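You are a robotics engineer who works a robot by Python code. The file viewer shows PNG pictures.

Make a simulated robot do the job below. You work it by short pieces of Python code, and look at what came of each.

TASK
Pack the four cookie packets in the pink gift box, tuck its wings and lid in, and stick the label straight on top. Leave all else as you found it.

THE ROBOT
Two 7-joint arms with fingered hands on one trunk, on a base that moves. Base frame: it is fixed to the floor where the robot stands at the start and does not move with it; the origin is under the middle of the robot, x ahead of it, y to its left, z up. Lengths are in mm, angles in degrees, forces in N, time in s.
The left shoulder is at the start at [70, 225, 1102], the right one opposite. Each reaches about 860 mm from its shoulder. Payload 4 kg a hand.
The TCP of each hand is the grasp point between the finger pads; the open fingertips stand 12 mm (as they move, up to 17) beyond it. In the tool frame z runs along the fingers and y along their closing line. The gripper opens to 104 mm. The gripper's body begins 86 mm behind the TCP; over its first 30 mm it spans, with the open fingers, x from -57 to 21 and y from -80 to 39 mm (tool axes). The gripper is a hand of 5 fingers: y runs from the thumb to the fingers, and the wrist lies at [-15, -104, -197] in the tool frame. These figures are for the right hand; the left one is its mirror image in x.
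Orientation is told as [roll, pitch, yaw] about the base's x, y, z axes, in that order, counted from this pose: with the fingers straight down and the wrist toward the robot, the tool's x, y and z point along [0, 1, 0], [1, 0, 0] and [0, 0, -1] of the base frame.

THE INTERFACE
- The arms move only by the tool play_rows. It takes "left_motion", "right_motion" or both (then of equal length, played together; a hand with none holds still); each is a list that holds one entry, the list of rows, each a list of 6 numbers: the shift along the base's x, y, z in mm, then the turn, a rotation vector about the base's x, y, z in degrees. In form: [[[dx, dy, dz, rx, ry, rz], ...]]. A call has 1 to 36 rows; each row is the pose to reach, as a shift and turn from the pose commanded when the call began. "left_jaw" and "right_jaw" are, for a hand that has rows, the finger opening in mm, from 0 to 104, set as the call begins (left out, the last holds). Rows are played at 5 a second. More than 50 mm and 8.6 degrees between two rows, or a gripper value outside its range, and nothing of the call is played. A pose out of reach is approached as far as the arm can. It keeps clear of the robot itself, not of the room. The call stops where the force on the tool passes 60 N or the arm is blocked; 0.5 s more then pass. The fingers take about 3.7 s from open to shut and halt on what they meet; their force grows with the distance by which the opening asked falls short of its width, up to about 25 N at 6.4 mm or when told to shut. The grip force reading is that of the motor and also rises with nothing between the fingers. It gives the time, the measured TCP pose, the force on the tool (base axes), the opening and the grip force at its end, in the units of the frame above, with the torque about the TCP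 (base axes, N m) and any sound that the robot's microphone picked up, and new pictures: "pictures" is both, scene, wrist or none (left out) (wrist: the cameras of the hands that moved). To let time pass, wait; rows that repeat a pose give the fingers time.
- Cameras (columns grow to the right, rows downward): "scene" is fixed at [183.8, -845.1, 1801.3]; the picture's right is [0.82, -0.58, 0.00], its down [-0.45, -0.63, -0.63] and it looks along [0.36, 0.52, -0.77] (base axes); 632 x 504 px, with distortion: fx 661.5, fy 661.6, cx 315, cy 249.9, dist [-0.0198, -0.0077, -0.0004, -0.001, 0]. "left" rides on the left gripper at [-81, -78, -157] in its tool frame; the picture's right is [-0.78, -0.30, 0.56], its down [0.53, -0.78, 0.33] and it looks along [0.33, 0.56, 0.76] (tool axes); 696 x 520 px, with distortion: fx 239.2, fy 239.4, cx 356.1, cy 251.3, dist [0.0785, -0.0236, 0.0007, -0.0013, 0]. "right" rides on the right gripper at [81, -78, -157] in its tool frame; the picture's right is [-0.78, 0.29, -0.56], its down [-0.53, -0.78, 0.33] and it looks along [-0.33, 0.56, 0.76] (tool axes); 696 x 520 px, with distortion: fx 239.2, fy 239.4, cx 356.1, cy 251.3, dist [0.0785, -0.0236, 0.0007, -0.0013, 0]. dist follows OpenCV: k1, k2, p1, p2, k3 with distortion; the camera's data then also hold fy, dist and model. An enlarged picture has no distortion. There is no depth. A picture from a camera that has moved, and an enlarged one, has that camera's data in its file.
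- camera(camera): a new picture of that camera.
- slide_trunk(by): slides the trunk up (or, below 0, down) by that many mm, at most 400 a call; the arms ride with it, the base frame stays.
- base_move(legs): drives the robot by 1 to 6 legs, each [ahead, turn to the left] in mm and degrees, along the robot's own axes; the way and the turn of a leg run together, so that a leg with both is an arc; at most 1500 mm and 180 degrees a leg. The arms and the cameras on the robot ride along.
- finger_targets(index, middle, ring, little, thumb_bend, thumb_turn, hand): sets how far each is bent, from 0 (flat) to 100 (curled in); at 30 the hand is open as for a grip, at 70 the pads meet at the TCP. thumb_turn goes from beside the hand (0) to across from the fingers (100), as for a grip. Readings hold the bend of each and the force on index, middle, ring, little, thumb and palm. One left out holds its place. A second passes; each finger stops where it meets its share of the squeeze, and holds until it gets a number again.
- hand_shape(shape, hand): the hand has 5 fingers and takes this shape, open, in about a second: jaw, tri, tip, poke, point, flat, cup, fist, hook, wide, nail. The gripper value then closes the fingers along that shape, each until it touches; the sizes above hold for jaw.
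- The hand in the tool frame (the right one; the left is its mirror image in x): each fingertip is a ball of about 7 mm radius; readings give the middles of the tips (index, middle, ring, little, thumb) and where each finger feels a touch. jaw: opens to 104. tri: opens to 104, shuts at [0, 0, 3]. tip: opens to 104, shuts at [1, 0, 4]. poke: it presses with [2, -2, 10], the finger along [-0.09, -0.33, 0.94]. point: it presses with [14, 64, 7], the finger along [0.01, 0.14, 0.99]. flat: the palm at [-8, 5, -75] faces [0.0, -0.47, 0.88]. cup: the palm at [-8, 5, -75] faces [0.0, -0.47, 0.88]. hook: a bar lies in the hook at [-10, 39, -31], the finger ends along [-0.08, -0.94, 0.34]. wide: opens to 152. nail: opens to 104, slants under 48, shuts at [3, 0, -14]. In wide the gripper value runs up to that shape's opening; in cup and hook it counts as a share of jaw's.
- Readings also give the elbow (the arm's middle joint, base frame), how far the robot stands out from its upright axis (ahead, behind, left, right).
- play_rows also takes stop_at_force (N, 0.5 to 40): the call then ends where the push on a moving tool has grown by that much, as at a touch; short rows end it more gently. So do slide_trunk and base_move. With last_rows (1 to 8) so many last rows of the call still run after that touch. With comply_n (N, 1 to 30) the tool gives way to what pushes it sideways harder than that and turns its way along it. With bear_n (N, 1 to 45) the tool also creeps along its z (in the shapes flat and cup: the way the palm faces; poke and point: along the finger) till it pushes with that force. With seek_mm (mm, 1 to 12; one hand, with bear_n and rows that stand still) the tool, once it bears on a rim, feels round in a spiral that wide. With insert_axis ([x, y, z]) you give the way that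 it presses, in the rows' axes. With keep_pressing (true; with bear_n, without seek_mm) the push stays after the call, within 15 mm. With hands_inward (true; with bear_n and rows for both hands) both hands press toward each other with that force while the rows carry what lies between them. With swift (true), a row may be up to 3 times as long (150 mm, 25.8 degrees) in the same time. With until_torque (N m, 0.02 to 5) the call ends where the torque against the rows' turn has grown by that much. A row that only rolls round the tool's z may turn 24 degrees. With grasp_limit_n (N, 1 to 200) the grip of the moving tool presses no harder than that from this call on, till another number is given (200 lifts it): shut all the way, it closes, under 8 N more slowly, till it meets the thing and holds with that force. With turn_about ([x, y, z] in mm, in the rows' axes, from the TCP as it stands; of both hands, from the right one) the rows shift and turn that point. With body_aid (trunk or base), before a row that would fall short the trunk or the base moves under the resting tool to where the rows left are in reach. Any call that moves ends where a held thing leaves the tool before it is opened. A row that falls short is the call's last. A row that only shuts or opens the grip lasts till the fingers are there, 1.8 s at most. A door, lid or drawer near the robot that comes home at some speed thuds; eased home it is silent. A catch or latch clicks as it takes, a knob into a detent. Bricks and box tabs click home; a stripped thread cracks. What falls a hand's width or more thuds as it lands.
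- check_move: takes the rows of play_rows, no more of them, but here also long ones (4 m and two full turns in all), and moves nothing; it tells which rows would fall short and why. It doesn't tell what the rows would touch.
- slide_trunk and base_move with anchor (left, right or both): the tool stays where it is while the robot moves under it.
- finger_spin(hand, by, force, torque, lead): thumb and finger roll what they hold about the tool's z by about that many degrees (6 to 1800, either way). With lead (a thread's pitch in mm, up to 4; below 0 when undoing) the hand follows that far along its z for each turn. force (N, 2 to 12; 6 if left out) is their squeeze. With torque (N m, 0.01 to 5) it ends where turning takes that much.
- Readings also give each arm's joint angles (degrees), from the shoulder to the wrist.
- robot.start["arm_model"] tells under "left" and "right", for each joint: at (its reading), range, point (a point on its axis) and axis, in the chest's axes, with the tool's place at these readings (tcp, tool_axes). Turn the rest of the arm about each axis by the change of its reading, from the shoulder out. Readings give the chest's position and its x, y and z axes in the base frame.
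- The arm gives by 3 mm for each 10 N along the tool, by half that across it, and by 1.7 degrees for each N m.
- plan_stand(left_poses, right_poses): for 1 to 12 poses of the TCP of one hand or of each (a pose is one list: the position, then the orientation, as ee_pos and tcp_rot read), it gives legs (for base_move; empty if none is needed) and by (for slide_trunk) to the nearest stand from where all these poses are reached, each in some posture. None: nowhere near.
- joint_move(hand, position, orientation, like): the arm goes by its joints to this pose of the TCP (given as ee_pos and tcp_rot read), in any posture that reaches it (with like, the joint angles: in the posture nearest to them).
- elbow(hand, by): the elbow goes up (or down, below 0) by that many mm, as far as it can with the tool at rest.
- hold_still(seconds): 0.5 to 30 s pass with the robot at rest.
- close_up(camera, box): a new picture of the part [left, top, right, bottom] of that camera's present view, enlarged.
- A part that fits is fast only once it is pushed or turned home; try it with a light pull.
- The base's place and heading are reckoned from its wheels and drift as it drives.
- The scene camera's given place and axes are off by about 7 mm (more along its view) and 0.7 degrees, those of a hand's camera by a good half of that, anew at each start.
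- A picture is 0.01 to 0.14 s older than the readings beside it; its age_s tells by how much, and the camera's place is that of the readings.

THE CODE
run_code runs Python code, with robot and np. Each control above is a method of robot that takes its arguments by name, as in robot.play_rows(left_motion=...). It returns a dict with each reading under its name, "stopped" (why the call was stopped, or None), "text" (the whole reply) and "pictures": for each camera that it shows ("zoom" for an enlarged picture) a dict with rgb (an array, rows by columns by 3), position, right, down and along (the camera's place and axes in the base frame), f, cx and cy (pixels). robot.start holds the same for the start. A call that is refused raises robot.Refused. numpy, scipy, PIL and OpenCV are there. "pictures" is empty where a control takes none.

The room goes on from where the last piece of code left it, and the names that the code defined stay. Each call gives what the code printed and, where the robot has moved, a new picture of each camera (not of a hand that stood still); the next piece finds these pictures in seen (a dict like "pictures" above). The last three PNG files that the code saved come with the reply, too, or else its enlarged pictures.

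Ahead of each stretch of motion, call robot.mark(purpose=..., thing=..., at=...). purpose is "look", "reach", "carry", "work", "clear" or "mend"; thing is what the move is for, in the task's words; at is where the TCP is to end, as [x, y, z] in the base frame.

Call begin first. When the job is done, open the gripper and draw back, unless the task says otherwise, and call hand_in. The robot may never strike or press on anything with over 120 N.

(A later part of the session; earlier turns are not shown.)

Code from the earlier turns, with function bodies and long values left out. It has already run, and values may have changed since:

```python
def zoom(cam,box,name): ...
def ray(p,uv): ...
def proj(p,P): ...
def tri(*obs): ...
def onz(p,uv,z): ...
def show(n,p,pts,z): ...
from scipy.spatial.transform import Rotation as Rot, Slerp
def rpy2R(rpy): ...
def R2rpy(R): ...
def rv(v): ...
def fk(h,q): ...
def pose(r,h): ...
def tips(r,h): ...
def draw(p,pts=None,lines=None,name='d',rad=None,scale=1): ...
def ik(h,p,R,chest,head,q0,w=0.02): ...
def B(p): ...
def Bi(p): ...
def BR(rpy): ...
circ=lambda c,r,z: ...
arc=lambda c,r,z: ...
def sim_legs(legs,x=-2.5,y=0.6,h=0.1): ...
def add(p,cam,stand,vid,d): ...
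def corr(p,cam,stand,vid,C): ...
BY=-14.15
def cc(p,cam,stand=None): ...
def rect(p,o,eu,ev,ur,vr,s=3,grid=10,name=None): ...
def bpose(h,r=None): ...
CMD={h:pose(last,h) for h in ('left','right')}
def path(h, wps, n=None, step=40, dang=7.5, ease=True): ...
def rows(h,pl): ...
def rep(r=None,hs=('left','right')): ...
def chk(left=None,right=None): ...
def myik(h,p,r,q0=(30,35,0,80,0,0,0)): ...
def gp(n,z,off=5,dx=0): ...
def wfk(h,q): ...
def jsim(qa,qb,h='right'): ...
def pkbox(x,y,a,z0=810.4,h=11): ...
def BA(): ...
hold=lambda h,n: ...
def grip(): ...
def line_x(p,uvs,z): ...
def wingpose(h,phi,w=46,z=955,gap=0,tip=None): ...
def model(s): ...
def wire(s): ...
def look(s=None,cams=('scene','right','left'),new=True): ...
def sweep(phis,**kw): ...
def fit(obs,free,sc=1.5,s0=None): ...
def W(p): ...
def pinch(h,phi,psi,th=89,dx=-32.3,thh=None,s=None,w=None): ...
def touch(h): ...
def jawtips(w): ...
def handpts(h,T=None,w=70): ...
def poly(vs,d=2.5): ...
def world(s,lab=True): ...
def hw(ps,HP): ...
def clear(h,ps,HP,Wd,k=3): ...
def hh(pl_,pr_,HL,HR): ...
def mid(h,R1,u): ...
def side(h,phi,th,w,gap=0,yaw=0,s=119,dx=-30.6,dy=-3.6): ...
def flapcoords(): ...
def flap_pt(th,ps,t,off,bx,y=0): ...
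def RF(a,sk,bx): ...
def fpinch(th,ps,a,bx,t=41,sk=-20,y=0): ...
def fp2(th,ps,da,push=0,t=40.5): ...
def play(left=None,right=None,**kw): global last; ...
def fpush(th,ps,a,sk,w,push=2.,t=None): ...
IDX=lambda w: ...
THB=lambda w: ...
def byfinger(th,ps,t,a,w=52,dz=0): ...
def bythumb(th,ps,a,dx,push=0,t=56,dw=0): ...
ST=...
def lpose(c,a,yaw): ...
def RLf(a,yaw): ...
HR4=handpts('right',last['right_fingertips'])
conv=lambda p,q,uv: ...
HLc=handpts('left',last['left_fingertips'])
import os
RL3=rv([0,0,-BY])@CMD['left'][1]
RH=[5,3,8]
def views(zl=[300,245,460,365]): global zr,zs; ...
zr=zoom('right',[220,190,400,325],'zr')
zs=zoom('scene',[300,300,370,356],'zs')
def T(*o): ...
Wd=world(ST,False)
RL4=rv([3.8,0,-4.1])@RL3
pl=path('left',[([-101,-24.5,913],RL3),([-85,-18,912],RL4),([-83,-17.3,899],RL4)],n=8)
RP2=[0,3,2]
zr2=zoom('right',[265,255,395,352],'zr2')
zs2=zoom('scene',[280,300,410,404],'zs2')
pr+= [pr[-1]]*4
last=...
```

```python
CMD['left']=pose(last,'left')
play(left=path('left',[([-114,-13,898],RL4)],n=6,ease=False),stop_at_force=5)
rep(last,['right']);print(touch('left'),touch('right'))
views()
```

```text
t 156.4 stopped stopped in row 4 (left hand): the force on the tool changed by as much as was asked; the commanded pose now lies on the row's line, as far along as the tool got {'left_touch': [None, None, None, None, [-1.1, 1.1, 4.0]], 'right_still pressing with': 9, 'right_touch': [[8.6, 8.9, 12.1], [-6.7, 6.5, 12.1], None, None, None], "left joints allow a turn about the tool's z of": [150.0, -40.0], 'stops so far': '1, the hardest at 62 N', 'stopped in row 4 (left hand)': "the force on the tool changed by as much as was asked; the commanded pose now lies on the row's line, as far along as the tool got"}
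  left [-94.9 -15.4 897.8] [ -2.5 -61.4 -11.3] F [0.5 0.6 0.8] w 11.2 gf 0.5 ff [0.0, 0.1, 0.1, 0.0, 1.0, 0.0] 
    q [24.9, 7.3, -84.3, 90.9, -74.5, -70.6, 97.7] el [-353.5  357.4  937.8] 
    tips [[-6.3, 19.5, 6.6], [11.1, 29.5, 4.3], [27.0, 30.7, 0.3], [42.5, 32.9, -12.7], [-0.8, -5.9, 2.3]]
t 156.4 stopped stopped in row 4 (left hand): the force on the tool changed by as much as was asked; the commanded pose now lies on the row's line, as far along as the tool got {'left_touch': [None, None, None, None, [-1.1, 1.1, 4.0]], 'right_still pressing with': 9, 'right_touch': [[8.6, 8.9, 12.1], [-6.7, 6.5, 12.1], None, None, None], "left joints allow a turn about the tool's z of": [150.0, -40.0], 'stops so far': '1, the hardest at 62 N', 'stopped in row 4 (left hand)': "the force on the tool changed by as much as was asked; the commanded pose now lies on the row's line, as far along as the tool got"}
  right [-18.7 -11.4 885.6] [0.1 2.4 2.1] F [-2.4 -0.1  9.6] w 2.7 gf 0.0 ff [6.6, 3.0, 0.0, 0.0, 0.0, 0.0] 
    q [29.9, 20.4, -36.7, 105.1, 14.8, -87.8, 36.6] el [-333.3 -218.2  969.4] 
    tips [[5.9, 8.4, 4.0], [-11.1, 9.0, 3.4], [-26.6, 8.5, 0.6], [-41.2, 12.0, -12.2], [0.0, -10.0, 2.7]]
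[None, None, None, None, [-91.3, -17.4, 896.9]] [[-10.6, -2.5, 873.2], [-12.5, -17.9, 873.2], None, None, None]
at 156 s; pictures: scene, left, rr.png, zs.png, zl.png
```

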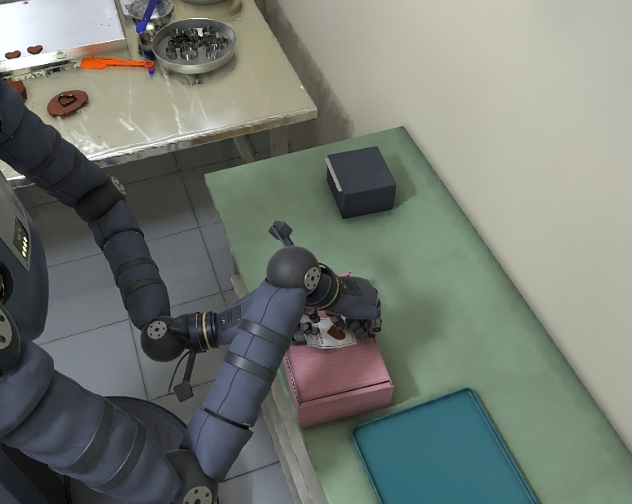

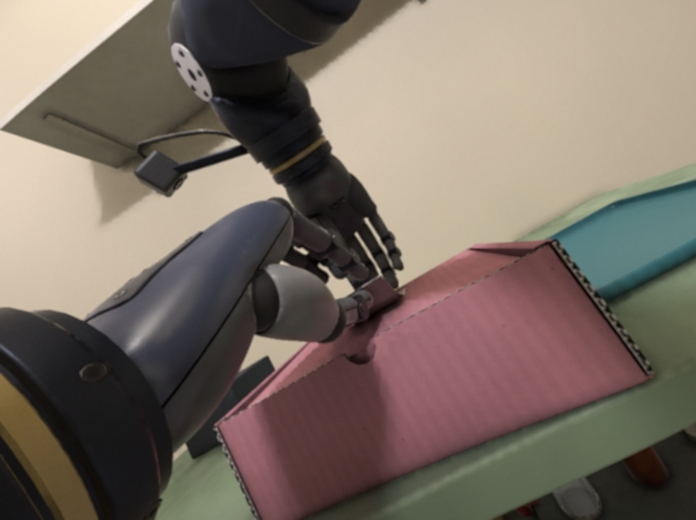

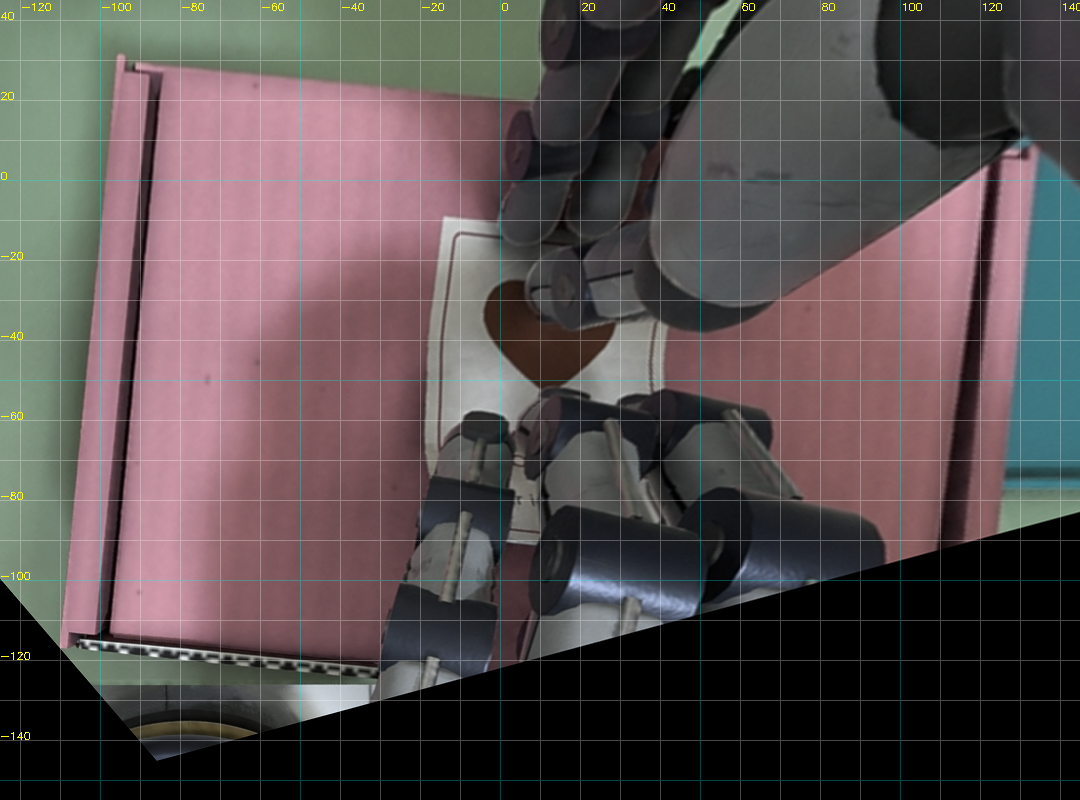

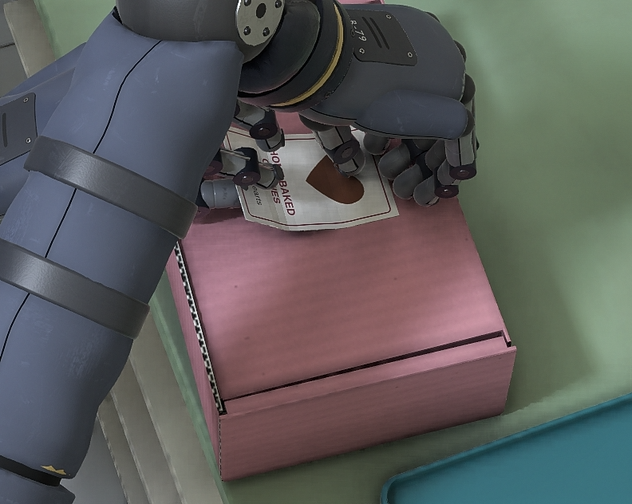

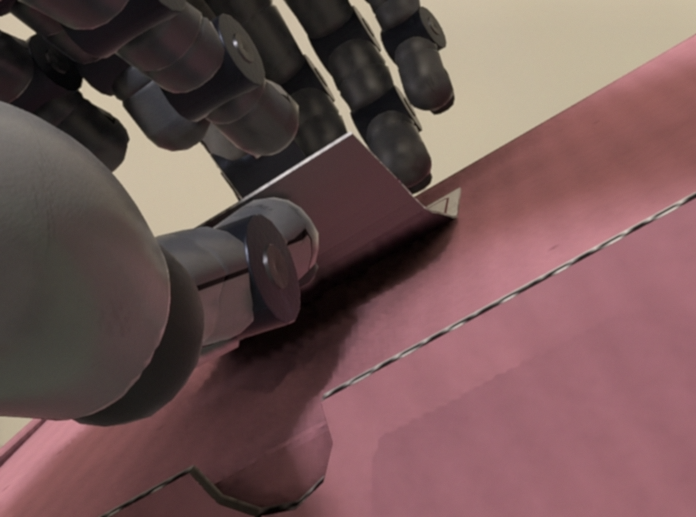

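```python
zl=zoom('left',[300,245,460,365],'zl');os.remove('zl.png')
S_,L_=cc(zs,'scene'),cc(zl,'left')
print('after NR',T((S_,(246,222)),(L_,(353,134))))
L0=dict(L_);L0['position']=np.array(L_['position'])+B([-82.2,-15.1,898.4])-B([-94.9,-15.4,897.8])
print('before NR',T((S_,(271,217)),(L0,(349,116))))
zl=zoom('left',[325,265,415,332],'zl2')
zs2=zoom('scene',[285,310,345,358],'zs2')
zr2=zoom('right',[275,310,385,392],'zr2')
print(last['left_bend'])
```

```text
after NR (array([-96.2, -40. , 899.8]), [0.4, 0.4])
before NR (array([-84. , -41.8, 902.7]), [0.8, 0.8])
[58.0, 53.0, 52.0, 52.0, 71.0, 100.0]
at 156 s; pictures: zl2.png, zs2.png, zr2.png
```

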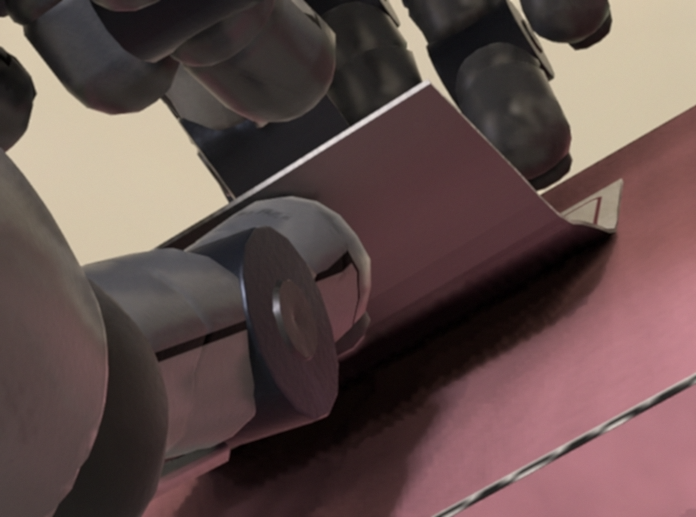

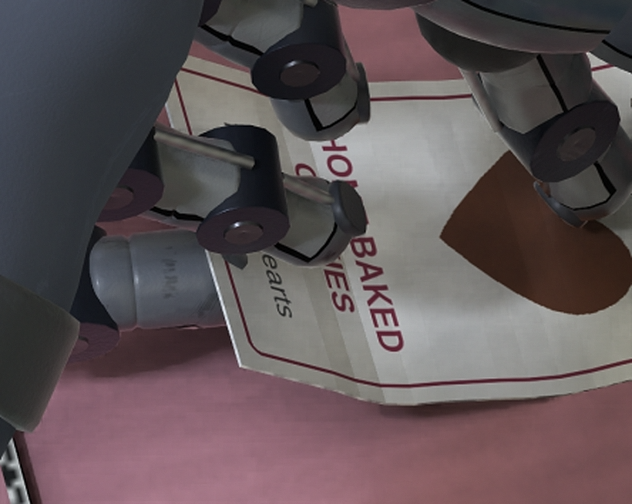

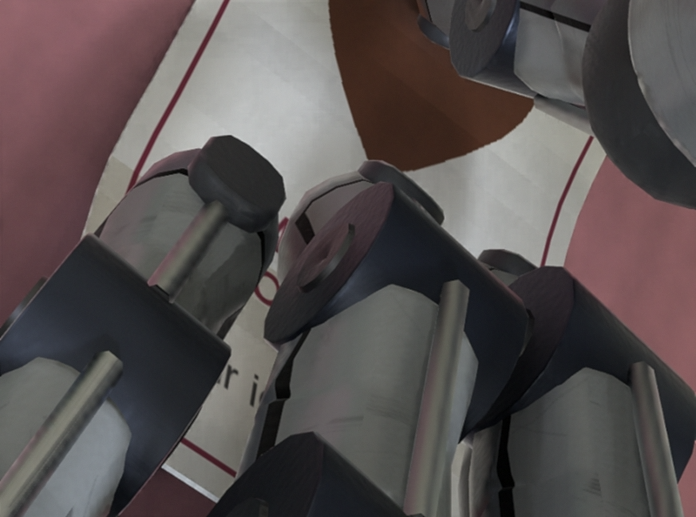

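```python
CMD['left']=pose(last,'left');CMD['right']=pose(last,'right')
ST.update(dx=-54,dy=-13.5,yaw=-5.5);Wd=world(ST,False)
HLo=handpts('left',T=last['left_fingertips'])
RLn=rv([0,0,-BY])@CMD['left'][1]
bt=np.array([-1.1,1.1,4.0])
def Lb(b,phi,yaw=0):
    R=rv([0,0,yaw])@rv(np.array([0.09,0.996,0])*phi)@RLn
    return (np.array(b)-R@bt,R)
for phi in (0,20,35,45):
    L=W(Lb([-92,-17.4,897-phi*0.15],phi))
    print('phi',phi,R2rpy(Lb([0,0,0],phi)[1]),clear('left',L,HLo,Wd,2))
    for rp in (([-19,-11,885],[0,2,2]),([-35,-13,885],[0,15,2]),([-35,-13,885],[0,28,2]),([-30,-18,885],[0,15,30]),([-30,-22,885],[0,3,60]),([-30,-22,885],[10,15,45]),([-35,-22,885],[8,3,85])):
        print('   ',rp,hh(L,W(rp),HLo,HR4))
for rp in (([-35,-13,885],[0,15,2]),([-35,-13,885],[0,28,2]),([-30,-18,885],[0,15,30]),([-30,-22,885],[10,15,45]),([-35,-22,885],[8,3,85])):
    print(rp);chk(right=path('right',[rp]))
chk(left=path('left',[Lb([-92,-17.4,891],40)]))
print([(j['at'],j['range']) for j in robot.start['arm_model']['right']['joints']] if 'joints' in robot.start['arm_model']['right'] else robot.start['arm_model']['right'])
```

```text
phi 0 [ -2.5 -61.4 -11.3] [(7.6, 'front', 'th2'), (7.7, 'lid', 'th2')]
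    ([-19, -11, 885], [0, 2, 2]) (11, 'middle3', 'th1')
    ([-35, -13, 885], [0, 15, 2]) (7, 'middle2', 'th1')
    ([-35, -13, 885], [0, 28, 2]) (16, 'middle3', 'th2')
    ([-30, -18, 885], [0, 15, 30]) (15, 'middle2', 'th1')
    ([-30, -22, 885], [0, 3, 60]) (25, 'middle2', 'th1')
    ([-30, -22, 885], [10, 15, 45]) (27, 'index3', 'th2')
    ([-35, -22, 885], [8, 3, 85]) (22, 'ring3', 'index1')
phi 20 [ -5.3 -41.5  -9. ] [(9.7, 'lid', 'th3'), (14.2, 'front', 'th2')]
    ([-19, -11, 885], [0, 2, 2]) (-1, 'middle2', 'th1')
    ([-35, -13, 885], [0, 15, 2]) (-3, 'middle2', 'th2')
    ([-35, -13, 885], [0, 28, 2]) (6, 'middle2', 'th2')
    ([-30, -18, 885], [0, 15, 30]) (5, 'middle2', 'th1')
    ([-30, -22, 885], [0, 3, 60]) (19, 'middle2', 'th1')
    ([-30, -22, 885], [10, 15, 45]) (19, 'middle2', 'th1')
    ([-35, -22, 885], [8, 3, 85]) (10, 'ring2', 'index1')
phi 35 [ -6.4 -26.5  -8.4] [(9.2, 'lid', 'th3'), (18.5, 'front', 'th2')]
    ([-19, -11, 885], [0, 2, 2]) (-6, 'middle2', 'th1')
    ([-35, -13, 885], [0, 15, 2]) (-10, 'middle2', 'th1')
    ([-35, -13, 885], [0, 28, 2]) (-4, 'middle2', 'th2')
    ([-30, -18, 885], [0, 15, 30]) (0, 'middle2', 'th1')
    ([-30, -22, 885], [0, 3, 60]) (15, 'index1', 'th1')
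    ([-30, -22, 885], [10, 15, 45]) (13, 'middle2', 'th2')
    ([-35, -22, 885], [8, 3, 85]) (1, 'ring2', 'index1')
phi 45 [ -7.  -16.5  -8.2] [(8.9, 'lid', 'th3'), (21.5, 'flap', 'th3')]
    ([-19, -11, 885], [0, 2, 2]) (-13, 'middle1', 'th1')
    ([-35, -13, 885], [0, 15, 2]) (-18, 'middle1', 'th1')
    ([-35, -13, 885], [0, 28, 2]) (-9, 'middle2', 'th2')
    ([-30, -18, 885], [0, 15, 30]) (-4, 'middle1', 'th1')
    ([-30, -22, 885], [0, 3, 60]) (9, 'index1', 'th1')
    ([-30, -22, 885], [10, 15, 45]) (10, 'middle2', 'th2')
    ([-35, -22, 885], [8, 3, 85]) (-3, 'ring2', 'index1')
([-35, -13, 885], [0, 15, 2])
4 every row is in reach
right fingertips at the last pose, as now bent (base frame): [[567.0, -376.0, 874.0], [564.0, -393.0, 874.0], [562.0, -409.0, 878.0], [565.0, -425.0, 889.0], [549.0, -379.0, 880.0]]
([-35, -13, 885], [0, 28, 2])
6 every row is in reach
right fingertips at the last pose, as now bent (base frame): [[565.0, -376.0, 873.0], [563.0, -393.0, 872.0], [561.0, -409.0, 876.0], [566.0, -425.0, 885.0], [549.0, -379.0, 882.0]]
([-30, -18, 885], [0, 15, 30])
7 every row is in reach
right fingertips at the last pose, as now bent (base frame): [[567.0, -379.0, 874.0], [573.0, -395.0, 874.0], [578.0, -410.0, 878.0], [588.0, -423.0, 889.0], [553.0, -390.0, 880.0]]
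([-30, -22, 885], [10, 15, 45])
9 every row is in reach
right fingertips at the last pose, as now bent (base frame): [[564.0, -382.0, 875.0], [573.0, -396.0, 872.0], [582.0, -410.0, 873.0], [595.0, -421.0, 881.0], [552.0, -396.0, 880.0]]
([-35, -22, 885], [8, 3, 85])
16 every row is in reach
right fingertips at the last pose, as now bent (base frame): [[553.0, -380.0, 877.0], [569.0, -385.0, 874.0], [585.0, -390.0, 876.0], [602.0, -392.0, 886.0], [553.0, -399.0, 878.0]]
8 every row is in reach
left fingertips at the last pose, as now bent (base frame): [[520.0, -382.0, 895.0], [535.0, -370.0, 899.0], [542.0, -355.0, 903.0], [546.0, -339.0, 913.0], [499.0, -368.0, 890.0]]
{'at': [-1.15, 146.51, -43.66, 123.43, 39.28, 10.22, 88.52], 'range': [[-66.0, 170.0], [-23.0, 147.0], [-147.0, 147.0], [2.0, 144.0], [-164.0, 164.0], [-115.0, 115.0], [-172.0, 172.0]], 'point': [[69.8, -154.8, 0.1], [69.8, -224.8, 0.1], [71.5, -279.4, 82.7], [89.6, -418.4, 267.4], [156.1, -451.4, 198.7], [280.1, -488.7, 32.3], [313.2, -488.6, -11.6]], 'axis': [[0.0, -1.0, 0.0002], [-0.9998, 0.0, 0.0199], [0.0166, -0.5517, 0.8339], [0.6981, 0.6034, 0.3854], [0.5882, -0.1766, -0.7892], [0.7988, -0.0253, 0.6011], [0.6013, 0.0008, -0.799]], 'slides': [False, False, False, False, False, False, False], 'tcp': [384.4, -473.5, -165.0], 'tool_axes': [[-0.0009, 1.0, 0.0003], [1.0, 0.0009, -0.0007], [-0.0007, 0.0003, -1.0]]}
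at 156 s; pictures: scene
```

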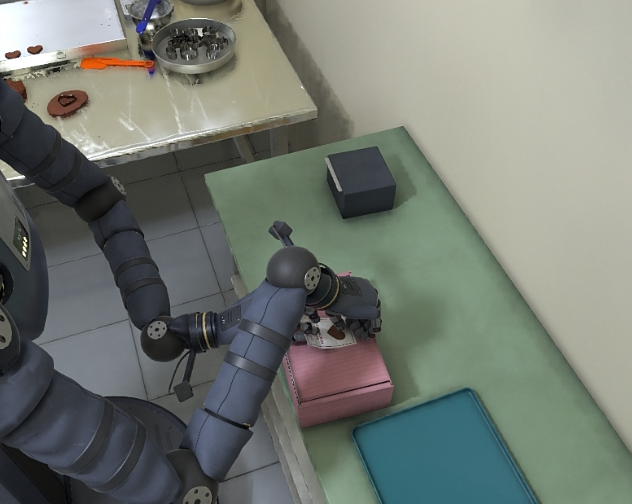

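```python
p,R=pose(last,'right');CMD['right']=(p-[0,0,5.5],R)
RH=[2,8,58]
pr=path('right',[([-19,-12,893],[0,3,5]),([-31,-20,894],[2,8,54]),([-33,-21,887],RH)],n=10)
for b in pr: print(Bi(b[0]).round(1),hh(CMD['left'],b,HLo,HR4),clear('right',b,HR4,Wd,1))
print([round(np.degrees(Rot.from_matrix(b[1]@a[1].T).magnitude()),1) for a,b in zip([CMD['right']]+pr,pr)])
robot.mark(purpose='mend',thing='label',at=B([-33,-21,884]).tolist())
play(right=pr)
play(right=hold('right',3),bear_n=13,keep_pressing=True)
rep(last,['left']);print(touch('left'),touch('right'))
views()
```

```text
[-19.1 -12.1 893. ] (12, 'middle2', 'th1') [(5.6, 'lid', 'middle3')]
[-19.8 -12.9 893.3] (12, 'middle2', 'th1') [(5.8, 'lid', 'middle3')]
[-20.9 -13.9 893.5] (12, 'middle2', 'th1') [(5.9, 'lid', 'middle3')]
[-22.2 -14.9 893.7] (14, 'middle2', 'th1') [(6.0, 'lid', 'middle3')]
[-23.7 -15.9 893.9] (15, 'middle2', 'th1') [(6.0, 'lid', 'middle3')]
[-25.5 -17.  893.9] (17, 'middle2', 'th1') [(5.9, 'lid', 'middle3')]
[-27.5 -18.  894. ] (19, 'middle2', 'th1') [(5.9, 'lid', 'middle3')]
[-29.4 -19.1 894. ] (21, 'middle2', 'th1') [(5.8, 'lid', 'middle3')]
[-31.2 -20.1 893.9] (23, 'middle2', 'th1') [(5.5, 'lid', 'middle3')]
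[-33. -21. 887.] (23, 'middle2', 'th1') [(-1.3, 'lid', 'middle3')]
[np.float64(3.6), np.float64(4.9), np.float64(5.9), np.float64(6.6), np.float64(6.9), np.float64(6.9), np.float64(6.6), np.float64(5.9), np.float64(4.9), np.float64(3.6)]
t 158.9 stopped None {'left_touch': [None, None, None, None, [-0.2, 1.0, 4.5]], "right joints allow a turn about the tool's z of": [110.0, -150.0], 'stops so far': '1, the hardest at 62 N'}
  right [-34.4 -24.1 887.1] [ 1.7  8.6 58.1] F [ 0.1 -0.2  0.5] w 4.2 gf 0.0 ff [0.0, 0.0, 0.0, 0.0, 0.0, 0.0] 
    q [38.7, 28.3, -37.8, 94.2, 57.0, -82.4, -19.9] el [-304.7 -263.3 1011.7] 
    tips [[5.8, 8.9, 4.3], [-11.1, 9.0, 3.4], [-26.6, 8.5, 0.6], [-41.2, 12.0, -12.2], [0.0, -10.0, 2.7]]
t 160.1 stopped None {'left_mean force': [-0.16, -0.24, 0.05], 'left_touch': [None, None, None, None, [-0.6, 0.6, 2.3]], 'right_mean force': [1.81, 1.34, 8.67], 'right_still pressing with': 13, 'right_touch': [[1.2, 7.5, 11.5], [-14.9, 5.1, 11.1], None, None, None], "right joints allow a turn about the tool's z of": [100.0, -150.0], 'stops so far': '1, the hardest at 62 N'}
  right [-34.2 -22.  884. ] [ 1.4  8.  57.9] F [ 2.1  2.4 12.3] w 3.5 gf 0.1 ff [5.7, 6.6, 0.0, 0.0, 0.1, 0.1] 
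    q [38.2, 28.3, -37.7, 94.1, 56.8, -81.3, -20.3] el [-307.4 -260.  1009.9] 
    tips [[6.2, 6.9, 3.5], [-11.0, 7.3, 2.8], [-26.6, 8.5, 0.6], [-41.2, 12.0, -12.2], [0.0, -10.0, 2.7]]
t 160.1 stopped None {'left_mean force': [-0.16, -0.24, 0.05], 'left_touch': [None, None, None, None, [-0.6, 0.6, 2.3]], 'right_mean force': [1.81, 1.34, 8.67], 'right_still pressing with': 13, 'right_touch': [[1.2, 7.5, 11.5], [-14.9, 5.1, 11.1], None, None, None], "right joints allow a turn about the tool's z of": [100.0, -150.0], 'stops so far': '1, the hardest at 62 N'}
  left [-93.9 -17.1 897.1] [ -2.4 -61.4 -11.2] F [0.9 0.  0.4] w 18.7 gf 0.1 ff [0.0, 0.0, 0.0, 0.0, 0.8, 0.1] 
    q [24.9, 7.1, -84.4, 90.8, -74.5, -70.6, 97.7] el [-351.   358.5  935. ] 
    tips [[-5.7, 27.4, 6.6], [11.1, 29.5, 4.3], [27.0, 30.7, 0.3], [42.5, 32.9, -12.7], [-0.8, -5.9, 2.3]]
[None, None, None, None, [-91.8, -18.2, 896.5]] [[-32.3, -16.3, 871.6], [-20.0, -26.9, 871.9], None, None, None]
at 160 s; pictures: scene, right, left, rr.png, zs.png, zl.png
```

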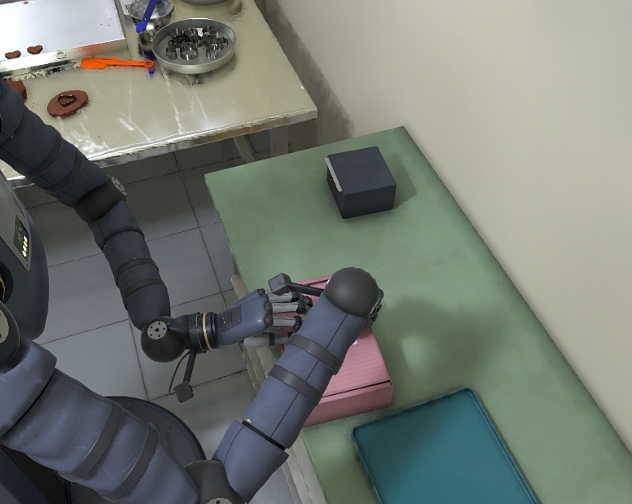

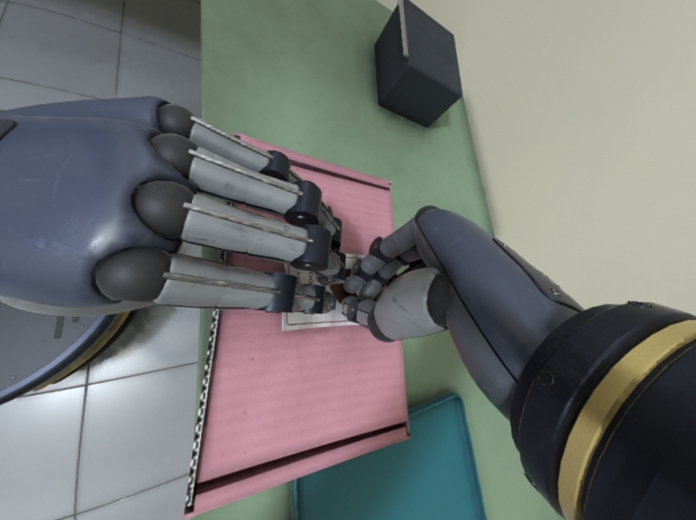

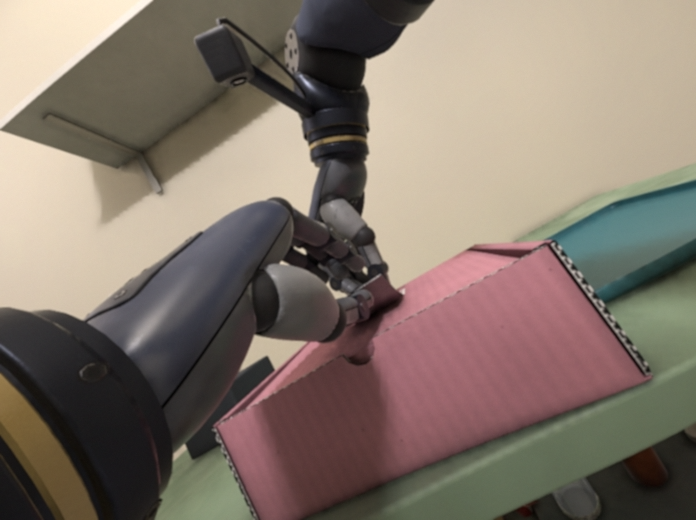

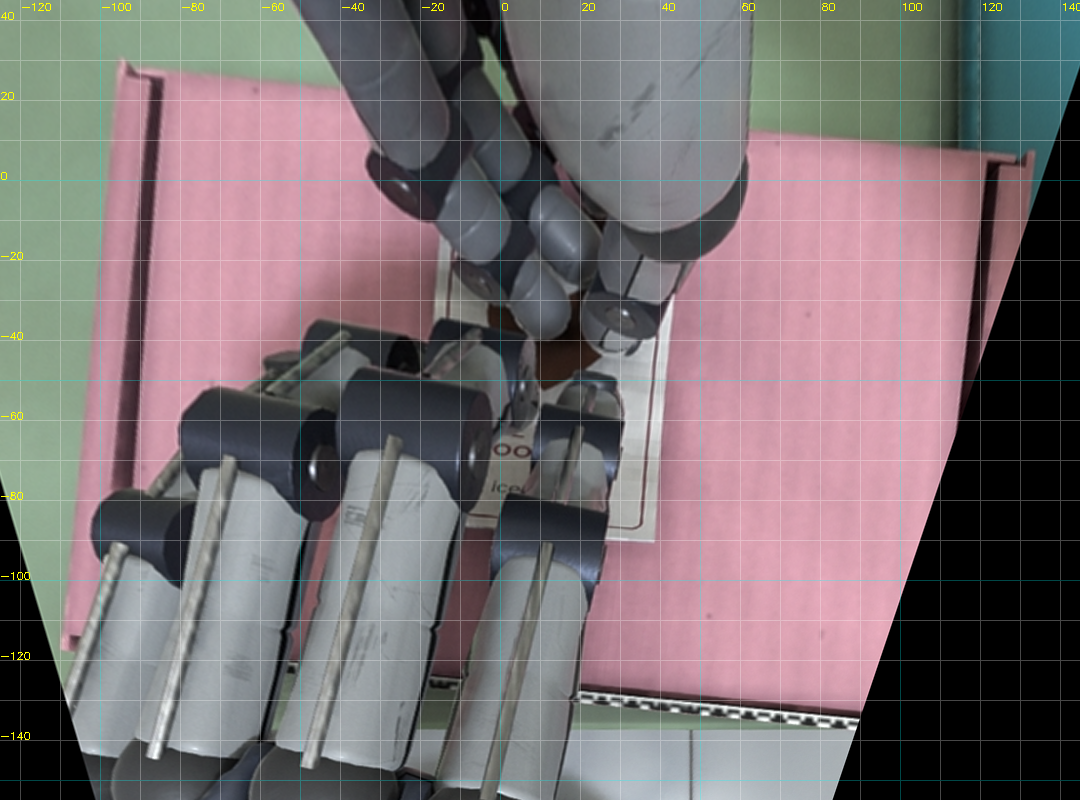

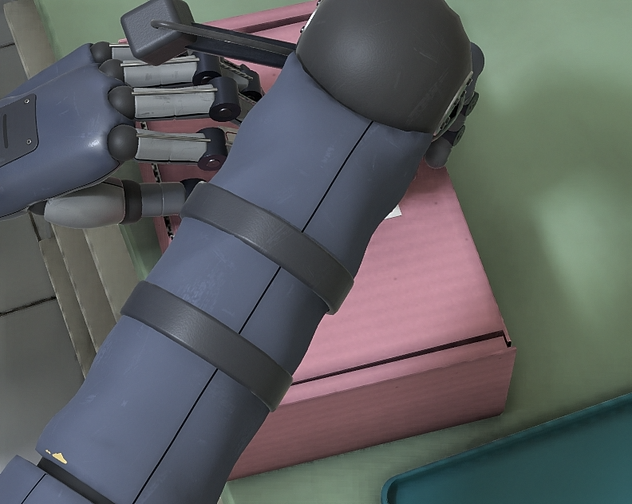

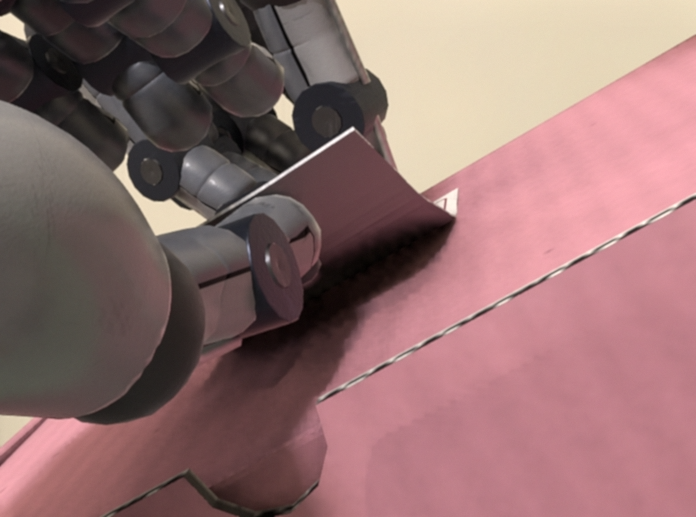

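```python
HLo=handpts('left',T=last['left_fingertips'])
def segd(X,a,b):
    t=np.clip((X-a)@(b-a)/((b-a)@(b-a)),0,1);return np.linalg.norm(X-(a+t[:,None]*(b-a)),axis=1)
p,R=pose(last,'right');wr=p+R@np.array([-15,-104,-197.]);el=np.array(last['right_elbow'])
def fore(L):
    d=segd(hw(L,HLo),wr,el)-HLo[0][:,3]-50;i=d.argmin();return round(d[i]),HLo[1][i]
print(Bi(CMD['left'][0]))
pl=path('left',[Lb([-93,-16.5,892],30),Lb([-98,-16,890],40),Lb([-116,-14.5,890],44)],n=8,step=12,ease=False)
for L in pl: print(Bi(L[0]+L[1]@bt).round(1),R2rpy(rv([0,0,-BY])@L[1]),hh(L,CMD['right'],HLo,HR4),fore(L),clear('left',L,HLo,Wd,1))
chk(left=pl)
```

```text
[-94.9 -15.4 897.8]
[-91.4 -17.3 896. ] [ -3.7 -55.  -10.2] (15, 'index3', 'th2') (562, 'index2') [(9.4, 'lid', 'th2')]
[-91.7 -17.2 895. ] [ -4.5 -48.7  -9.6] (13, 'index2', 'th1') (561, 'index2') [(9.9, 'lid', 'th3')]
[-92.1 -17.  893.9] [ -5.2 -42.3  -9.1] (11, 'index2', 'th1') (559, 'index2') [(9.5, 'lid', 'th3')]
[-92.6 -16.7 892.8] [ -5.7 -35.9  -8.8] (10, 'index2', 'th1') (558, 'index2') [(9.1, 'lid', 'th3')]
[-93.4 -16.4 891.6] [ -6.2 -29.5  -8.5] (9, 'index2', 'th2') (558, 'index2') [(8.7, 'lid', 'th3')]
[-96.8 -16.1 890.2] [ -6.6 -23.1  -8.3] (9, 'index2', 'th1') (559, 'index1') [(8.1, 'lid', 'th3')]
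[-103.6  -15.5  889.9] [ -6.8 -19.8  -8.3] (14, 'index2', 'th1') (561, 'index1') [(8.5, 'lid', 'th3')]
[-116.   -14.5  890. ] [ -6.9 -17.5  -8.2] (23, 'middle1', 'th1') (568, 'index1') [(7.7, 'front', 'th3')]
8 every row is in reach
left fingertips at the last pose, as now bent (base frame): [[504.0, -377.0, 896.0], [513.0, -362.0, 896.0], [520.0, -347.0, 900.0], [525.0, -331.0, 910.0], [476.0, -359.0, 890.0]]
at 160 s; pictures: scene
```

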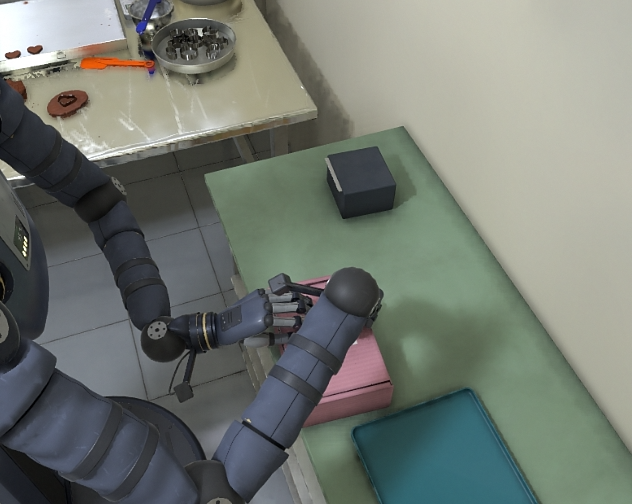

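```python
wr=Bi(p+R@np.array([-15,-104,-197.]));el=Bi(np.array(last['right_elbow']))
fo=[fore(L) for L in pl];print(fo)
if min(f[0] for f in fo)>15:
    pl=path('left',[Lb([-93,-16.5,892],30),Lb([-98,-16,890],40),Lb([-111,-15,890],44)],n=9,step=12,ease=False)
    robot.mark(purpose='clear',thing='label',at=pl[-1][0].tolist())
    play(left=pl,stop_at_force=6)
    rep(last,['right']);print(touch('left'),touch('right'))
    views()
```

```text
[(101, 'index1'), (96, 'palm'), (91, 'palm'), (87, 'palm'), (78, 'cam'), (69, 'cam'), (66, 'cam'), (69, 'cam')]
t 163.3 stopped None {'right_still pressing with': 13, 'right_touch': [[1.0, 11.2, 11.7], [-14.0, 6.1, 10.5], None, None, None], "left joints allow a turn about the tool's z of": [180.0, -20.0], 'stops so far': '1, the hardest at 62 N'}
  left [-110.3  -13.3  893. ] [ -6.9 -17.7  -8.3] F [ 0.1 -0.4  0.2] w 24.5 gf 0.0 ff [0.0, 0.0, 0.1, 0.1, 0.0, 0.1] 
    q [26.7, 2.3, -66.9, 106.2, -19.1, -82.2, 62.9] el [-337.3  330.   939.3] 
    tips [[-5.8, 34.0, 5.5], [11.1, 30.0, 3.8], [27.0, 30.7, 0.3], [42.5, 32.9, -12.7], [-0.9, -5.1, 1.7]]
t 163.3 stopped None {'right_still pressing with': 13, 'right_touch': [[1.0, 11.2, 11.7], [-14.0, 6.1, 10.5], None, None, None], "left joints allow a turn about the tool's z of": [180.0, -20.0], 'stops so far': '1, the hardest at 62 N'}
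  right [-33.9 -23.2 885. ] [ 1.3  8.1 57.9] F [-1.  -1.2 13.4] w 4.3 gf 0.2 ff [6.9, 7.1, 0.1, 0.0, 0.0, 0.0] 
    q [38.3, 28.4, -37.7, 94.2, 56.8, -81.5, -20.3] el [-307.  -261.4 1012.1] 
    tips [[5.7, 10.1, 4.0], [-11.7, 9.3, 3.8], [-26.6, 8.5, 0.6], [-41.2, 12.0, -12.2], [0.0, -10.0, 2.7]]
[] [[-29.9, -14.5, 871.9], [-19.8, -26.7, 873.4], None, None, None]
at 163 s; pictures: scene, left, rr.png, zs.png, zl.png
```

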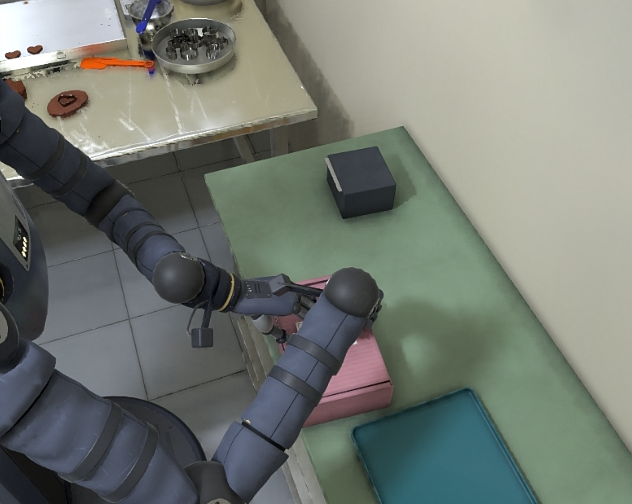

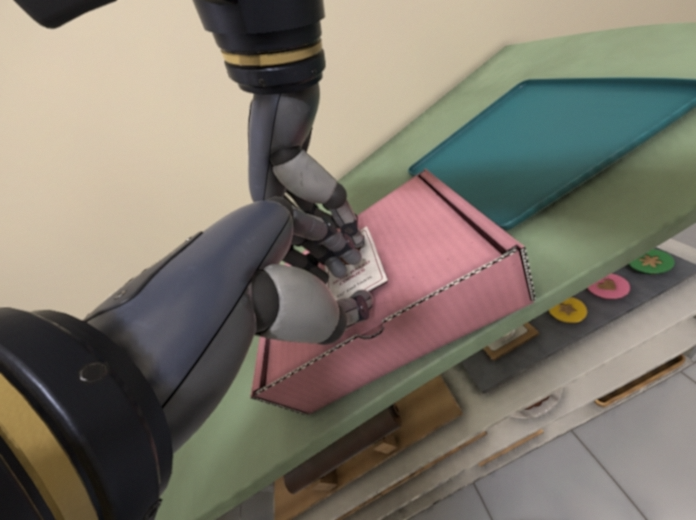

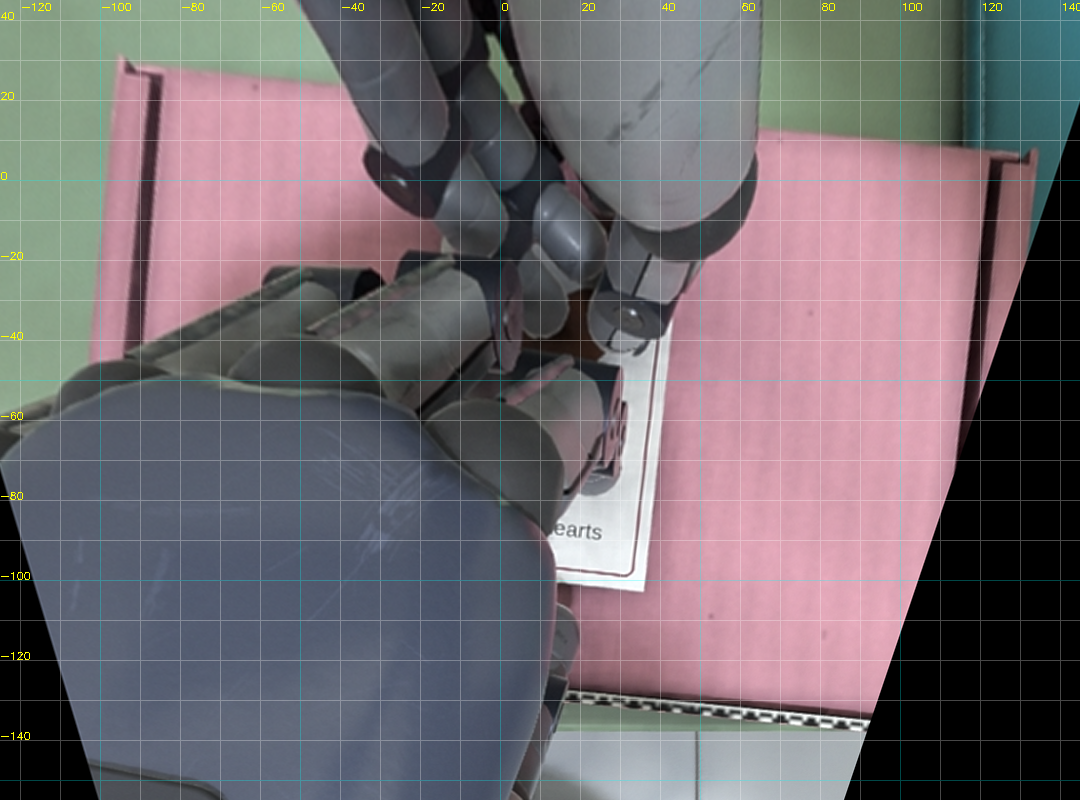

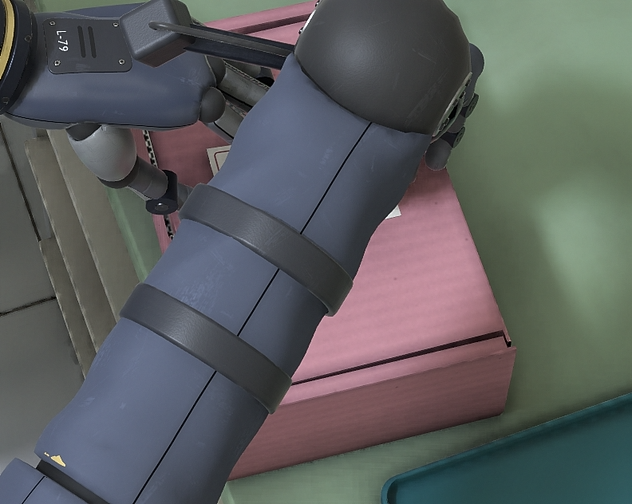

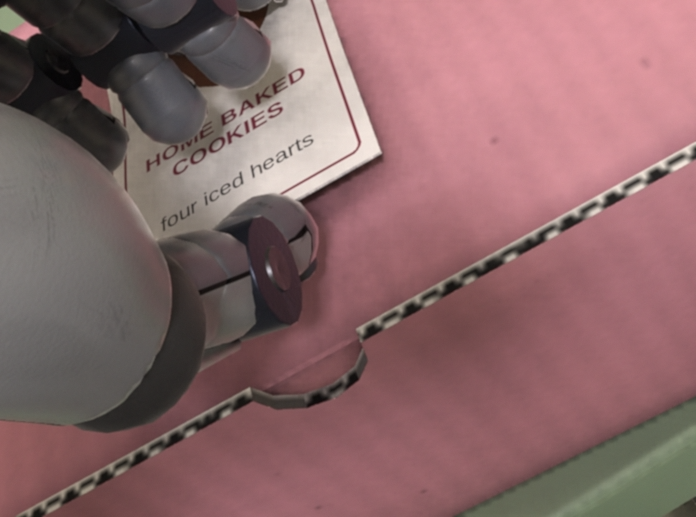

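```python
HLo=handpts('left',T=last['left_fingertips'])
ST.update(dx=-55,dy=-12.5,yaw=-5.7);Wd=world(ST,False)
p,R=pose(last,'right');CMD['right']=(p-[0,0,6],R)
RB=[0,-42,0]
def front(L):
    X=hw(L,HLo);f=X[:,0]+HLo[0][:,3];m=X[:,2]<876;o=np.argsort(-np.where(m,f,-1e9))[:6];return [(HLo[1][i],round(f[i],1),round(X[i,1]),round(X[i,2])) for i in o]
wp=[([-135,-20,901],[-5,-25,-6]),([-168,-35,885],[-2,-36,-2]),([-174,-42,850],RB),([-164,-43,838],RB)]
pl1=path('left',wp,n=8)
for L in pl1: print(Bi(L[0]).round(1),clear('left',L,HLo,Wd,2),hh(L,CMD['right'],HLo,HR4))
print(front(pl1[-1]))
Lend=W(([-112,-43,838],RB));print(front(Lend),clear('left',Lend,HLo,{},1))
chk(left=pl1+[W(([-140,-43,838],RB)),Lend])
for y in (10,-12,-32): print(hh(Lend,W(([-58,y,884],RH)),HLo,HR4))
```

```text
[-119.9  -15.1  897.3] [(12.1, 'front', 'th3'), (13.8, 'lid', 'th3')] (19, 'index2', 'th1')
[-129.7  -18.2  900.5] [(14.2, 'front', 'th3'), (18.0, 'flap', 'th3')] (28, 'index2', 'th1')
[-141.9  -22.5  900.3] [(17.6, 'front', 'th3'), (22.8, 'flap', 'th3')] (34, 'palm', 'cam')
[-156.1  -28.5  895.2] [(23.4, 'front', 'th3'), (27.2, 'flap', 'middle3')] (47, 'palm', 'cam')
[-167.   -34.3  886.5] [(19.1, 'front', 'middle3'), (23.2, 'flap', 'index3')] (64, 'middle1', 'cam')
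[-172.5  -38.7  868.4] [(6.3, 'front', 'index3'), (11.8, 'flap', 'index3')] (79, 'middle2', 'th1')
[-173.7  -42.3  848.5] [(2.3, 'front', 'index3'), (7.4, 'flap', 'index3')] (85, 'middle2', 'th2')
[-164.  -43.  838.] [(-7.4, 'front', 'index3'), (-2.0, 'flap', 'index3')] (77, 'middle2', 'th2')
[('middle2', np.float64(-127.8), -32, 871), ('index3', np.float64(-128.1), -49, 857), ('middle3', np.float64(-128.3), -32, 871), ('index3', np.float64(-128.7), -49, 864), ('index2', np.float64(-128.8), -50, 871), ('index3', np.float64(-129.3), -50, 871)]
[('middle2', np.float64(-75.8), -32, 871), ('index3', np.float64(-76.1), -49, 857), ('middle3', np.float64(-76.3), -32, 871), ('index3', np.float64(-76.7), -49, 864), ('index2', np.float64(-76.8), -50, 871), ('index3', np.float64(-77.3), -50, 871)] [(22.8, 'table', 'th3')]
10 every row is in reach
left fingertips at the last pose, as now bent (base frame): [[507.0, -404.0, 856.0], [507.0, -386.0, 855.0], [509.0, -370.0, 859.0], [506.0, -354.0, 869.0], [477.0, -391.0, 833.0]]
(14, 'ring2', 'th2')
(10, 'ring2', 'th3')
(9, 'middle2', 'th3')
at 163 s; pictures: scene
```

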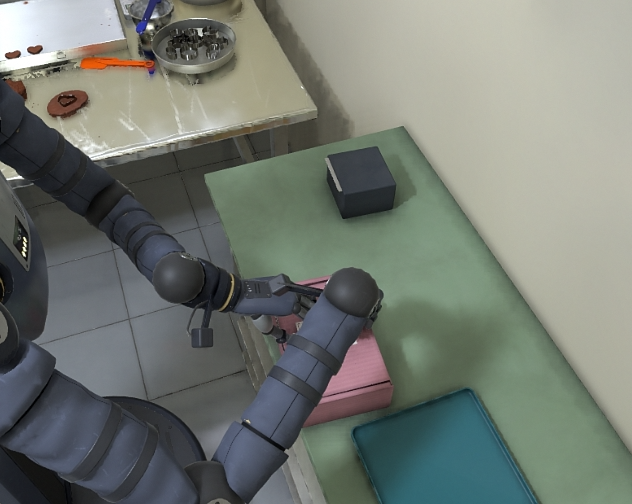

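```python
RB=[0,-50,-2]
wp=[([-135,-18,901],[-5,-26,-6]),([-168,-26,883],[-2,-40,-3]),([-175,-30,848],RB),([-163,-30,833],RB),([-140,-30,833],RB),([-111,-30,833],RB)]
pl=path('left',wp,n=16,step=20)
for L in pl[:12]: print(Bi(L[0]).round(1),clear('left',L,HLo,Wd,2))
print(front(pl[-1]),clear('left',pl[-1],HLo,{},1))
pr=path('right',[([-33,-23,897],RH),([34,-9,897],RH)],n=10)
print([hh(L,pr[min(i,9)],HLo,HR4)[0] for i,L in enumerate(pl)])
for y in (10,-12,-32): print(hh(pl[-1],W(([-59,y,884],RH)),HLo,HR4))
ok=min(clear('left',L,HLo,Wd,1)[0][0] for L in pl if Bi(L[0])[2]>845)>3 and clear('left',pl[-1],HLo,{},1)[0][0]>10
print(ok)
if ok:
    robot.mark(purpose='mend',thing='gift box',at=pl[-1][0].tolist())
    play(left=pl,right=pr)
    print(touch('left'),touch('right'))
    def views():
        global zr,zs
        zr=zoom('right',[60,120,560,495],'zr');os.remove('zr.png')
        rect(cc(zr,'right'),[0,0,874],[0,-1,0],[1,0,0],[-125,145],[-100,90],s=4,name='rr')
        zs=zoom('scene',[260,265,460,425],'zs')
    views()
```

```text
[-118.8  -14.4  896.7] [(11.9, 'front', 'th3'), (13.2, 'lid', 'th3')]
[-126.2  -16.   899.7] [(13.2, 'front', 'th3'), (16.4, 'flap', 'th3')]
[-134.6  -17.9  901. ] [(15.6, 'front', 'th3'), (20.0, 'flap', 'th3')]
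[-144.8  -20.3  899.2] [(18.4, 'front', 'th3'), (23.8, 'flap', 'th3')]
[-156.3  -23.1  893.9] [(23.1, 'front', 'th3'), (27.2, 'flap', 'middle3')]
[-165.8  -25.4  886.2] [(20.1, 'front', 'middle3'), (24.4, 'lid', 'middle3')]
[-170.5  -26.8  876.7] [(15.1, 'front', 'index3'), (19.9, 'flap', 'index3')]
[-173.8  -28.4  862.8] [(8.2, 'front', 'index3'), (13.9, 'flap', 'index3')]
[-175.   -29.9  849. ] [(7.7, 'front', 'index3'), (12.7, 'flap', 'index3')]
[-169.   -30.1  836.3] [(1.8, 'front', 'index3'), (7.1, 'flap', 'index3')]
[-158.4  -30.   833. ] [(-8.0, 'front', 'index3'), (-3.2, 'flap', 'index3')]
[-146.1  -30.   833. ] [(-9.0, 'flap', 'ring2'), (-8.8, 'lid', 'ring2')]
[('index3', np.float64(-78.2), -37, 856), ('middle2', np.float64(-79.3), -20, 870), ('middle3', np.float64(-79.8), -20, 870), ('index3', np.float64(-79.8), -37, 863), ('middle3', np.float64(-80.6), -20, 862), ('index2', np.float64(-81.0), -38, 870)] [(17.5, 'table', 'th3')]
[20, 30, 39, 53, 73, 95, 115, 134, 151, 156, 147, 135, 125, 115, 108, 102]
(12, 'ring2', 'th3')
(11, 'middle2', 'th3')
(12, 'index2', 'th3')
True
t 167.5 stopped None {"left joints allow a turn about the tool's z of": [160.0, 0.0], "right joints allow a turn about the tool's z of": [130.0, -60.0], 'stops so far': '1, the hardest at 62 N'}
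  left [-109.  -31.  833.] [ -0.  -49.9  -2. ] F [-1.2  0.6  0.2] w 21.5 gf 0.1 ff [0.0, 0.1, 0.0, 0.0, 0.1, 0.0] 
    q [22.8, -3.2, -86.2, 78.5, -65.0, -82.0, 95.8] el [-366.4  293.9  932. ] 
    tips [[-5.8, 29.2, 3.2], [11.5, 31.0, 4.2], [27.0, 30.7, 0.3], [42.5, 32.9, -12.7], [-1.4, -5.7, 1.6]]
  right [ 31.9 -10.3 895.3] [ 2.3  8.4 58.1] F [ 0.1 -0.2  0.5] w 4.2 gf 0.0 ff [0.1, 0.0, 0.0, 0.0, 0.0, 0.0] 
    q [48.1, 20.7, -39.0, 76.1, 57.8, -81.1, -26.8] el [-257.3 -224.  1034.6] 
    tips [[6.1, 8.8, 4.5], [-11.7, 9.3, 3.8], [-26.6, 8.5, 0.6], [-41.2, 12.0, -12.2], [0.0, -10.0, 2.7]]
[] []
at 168 s; pictures: scene, right, left, rr.png, zs.png
```

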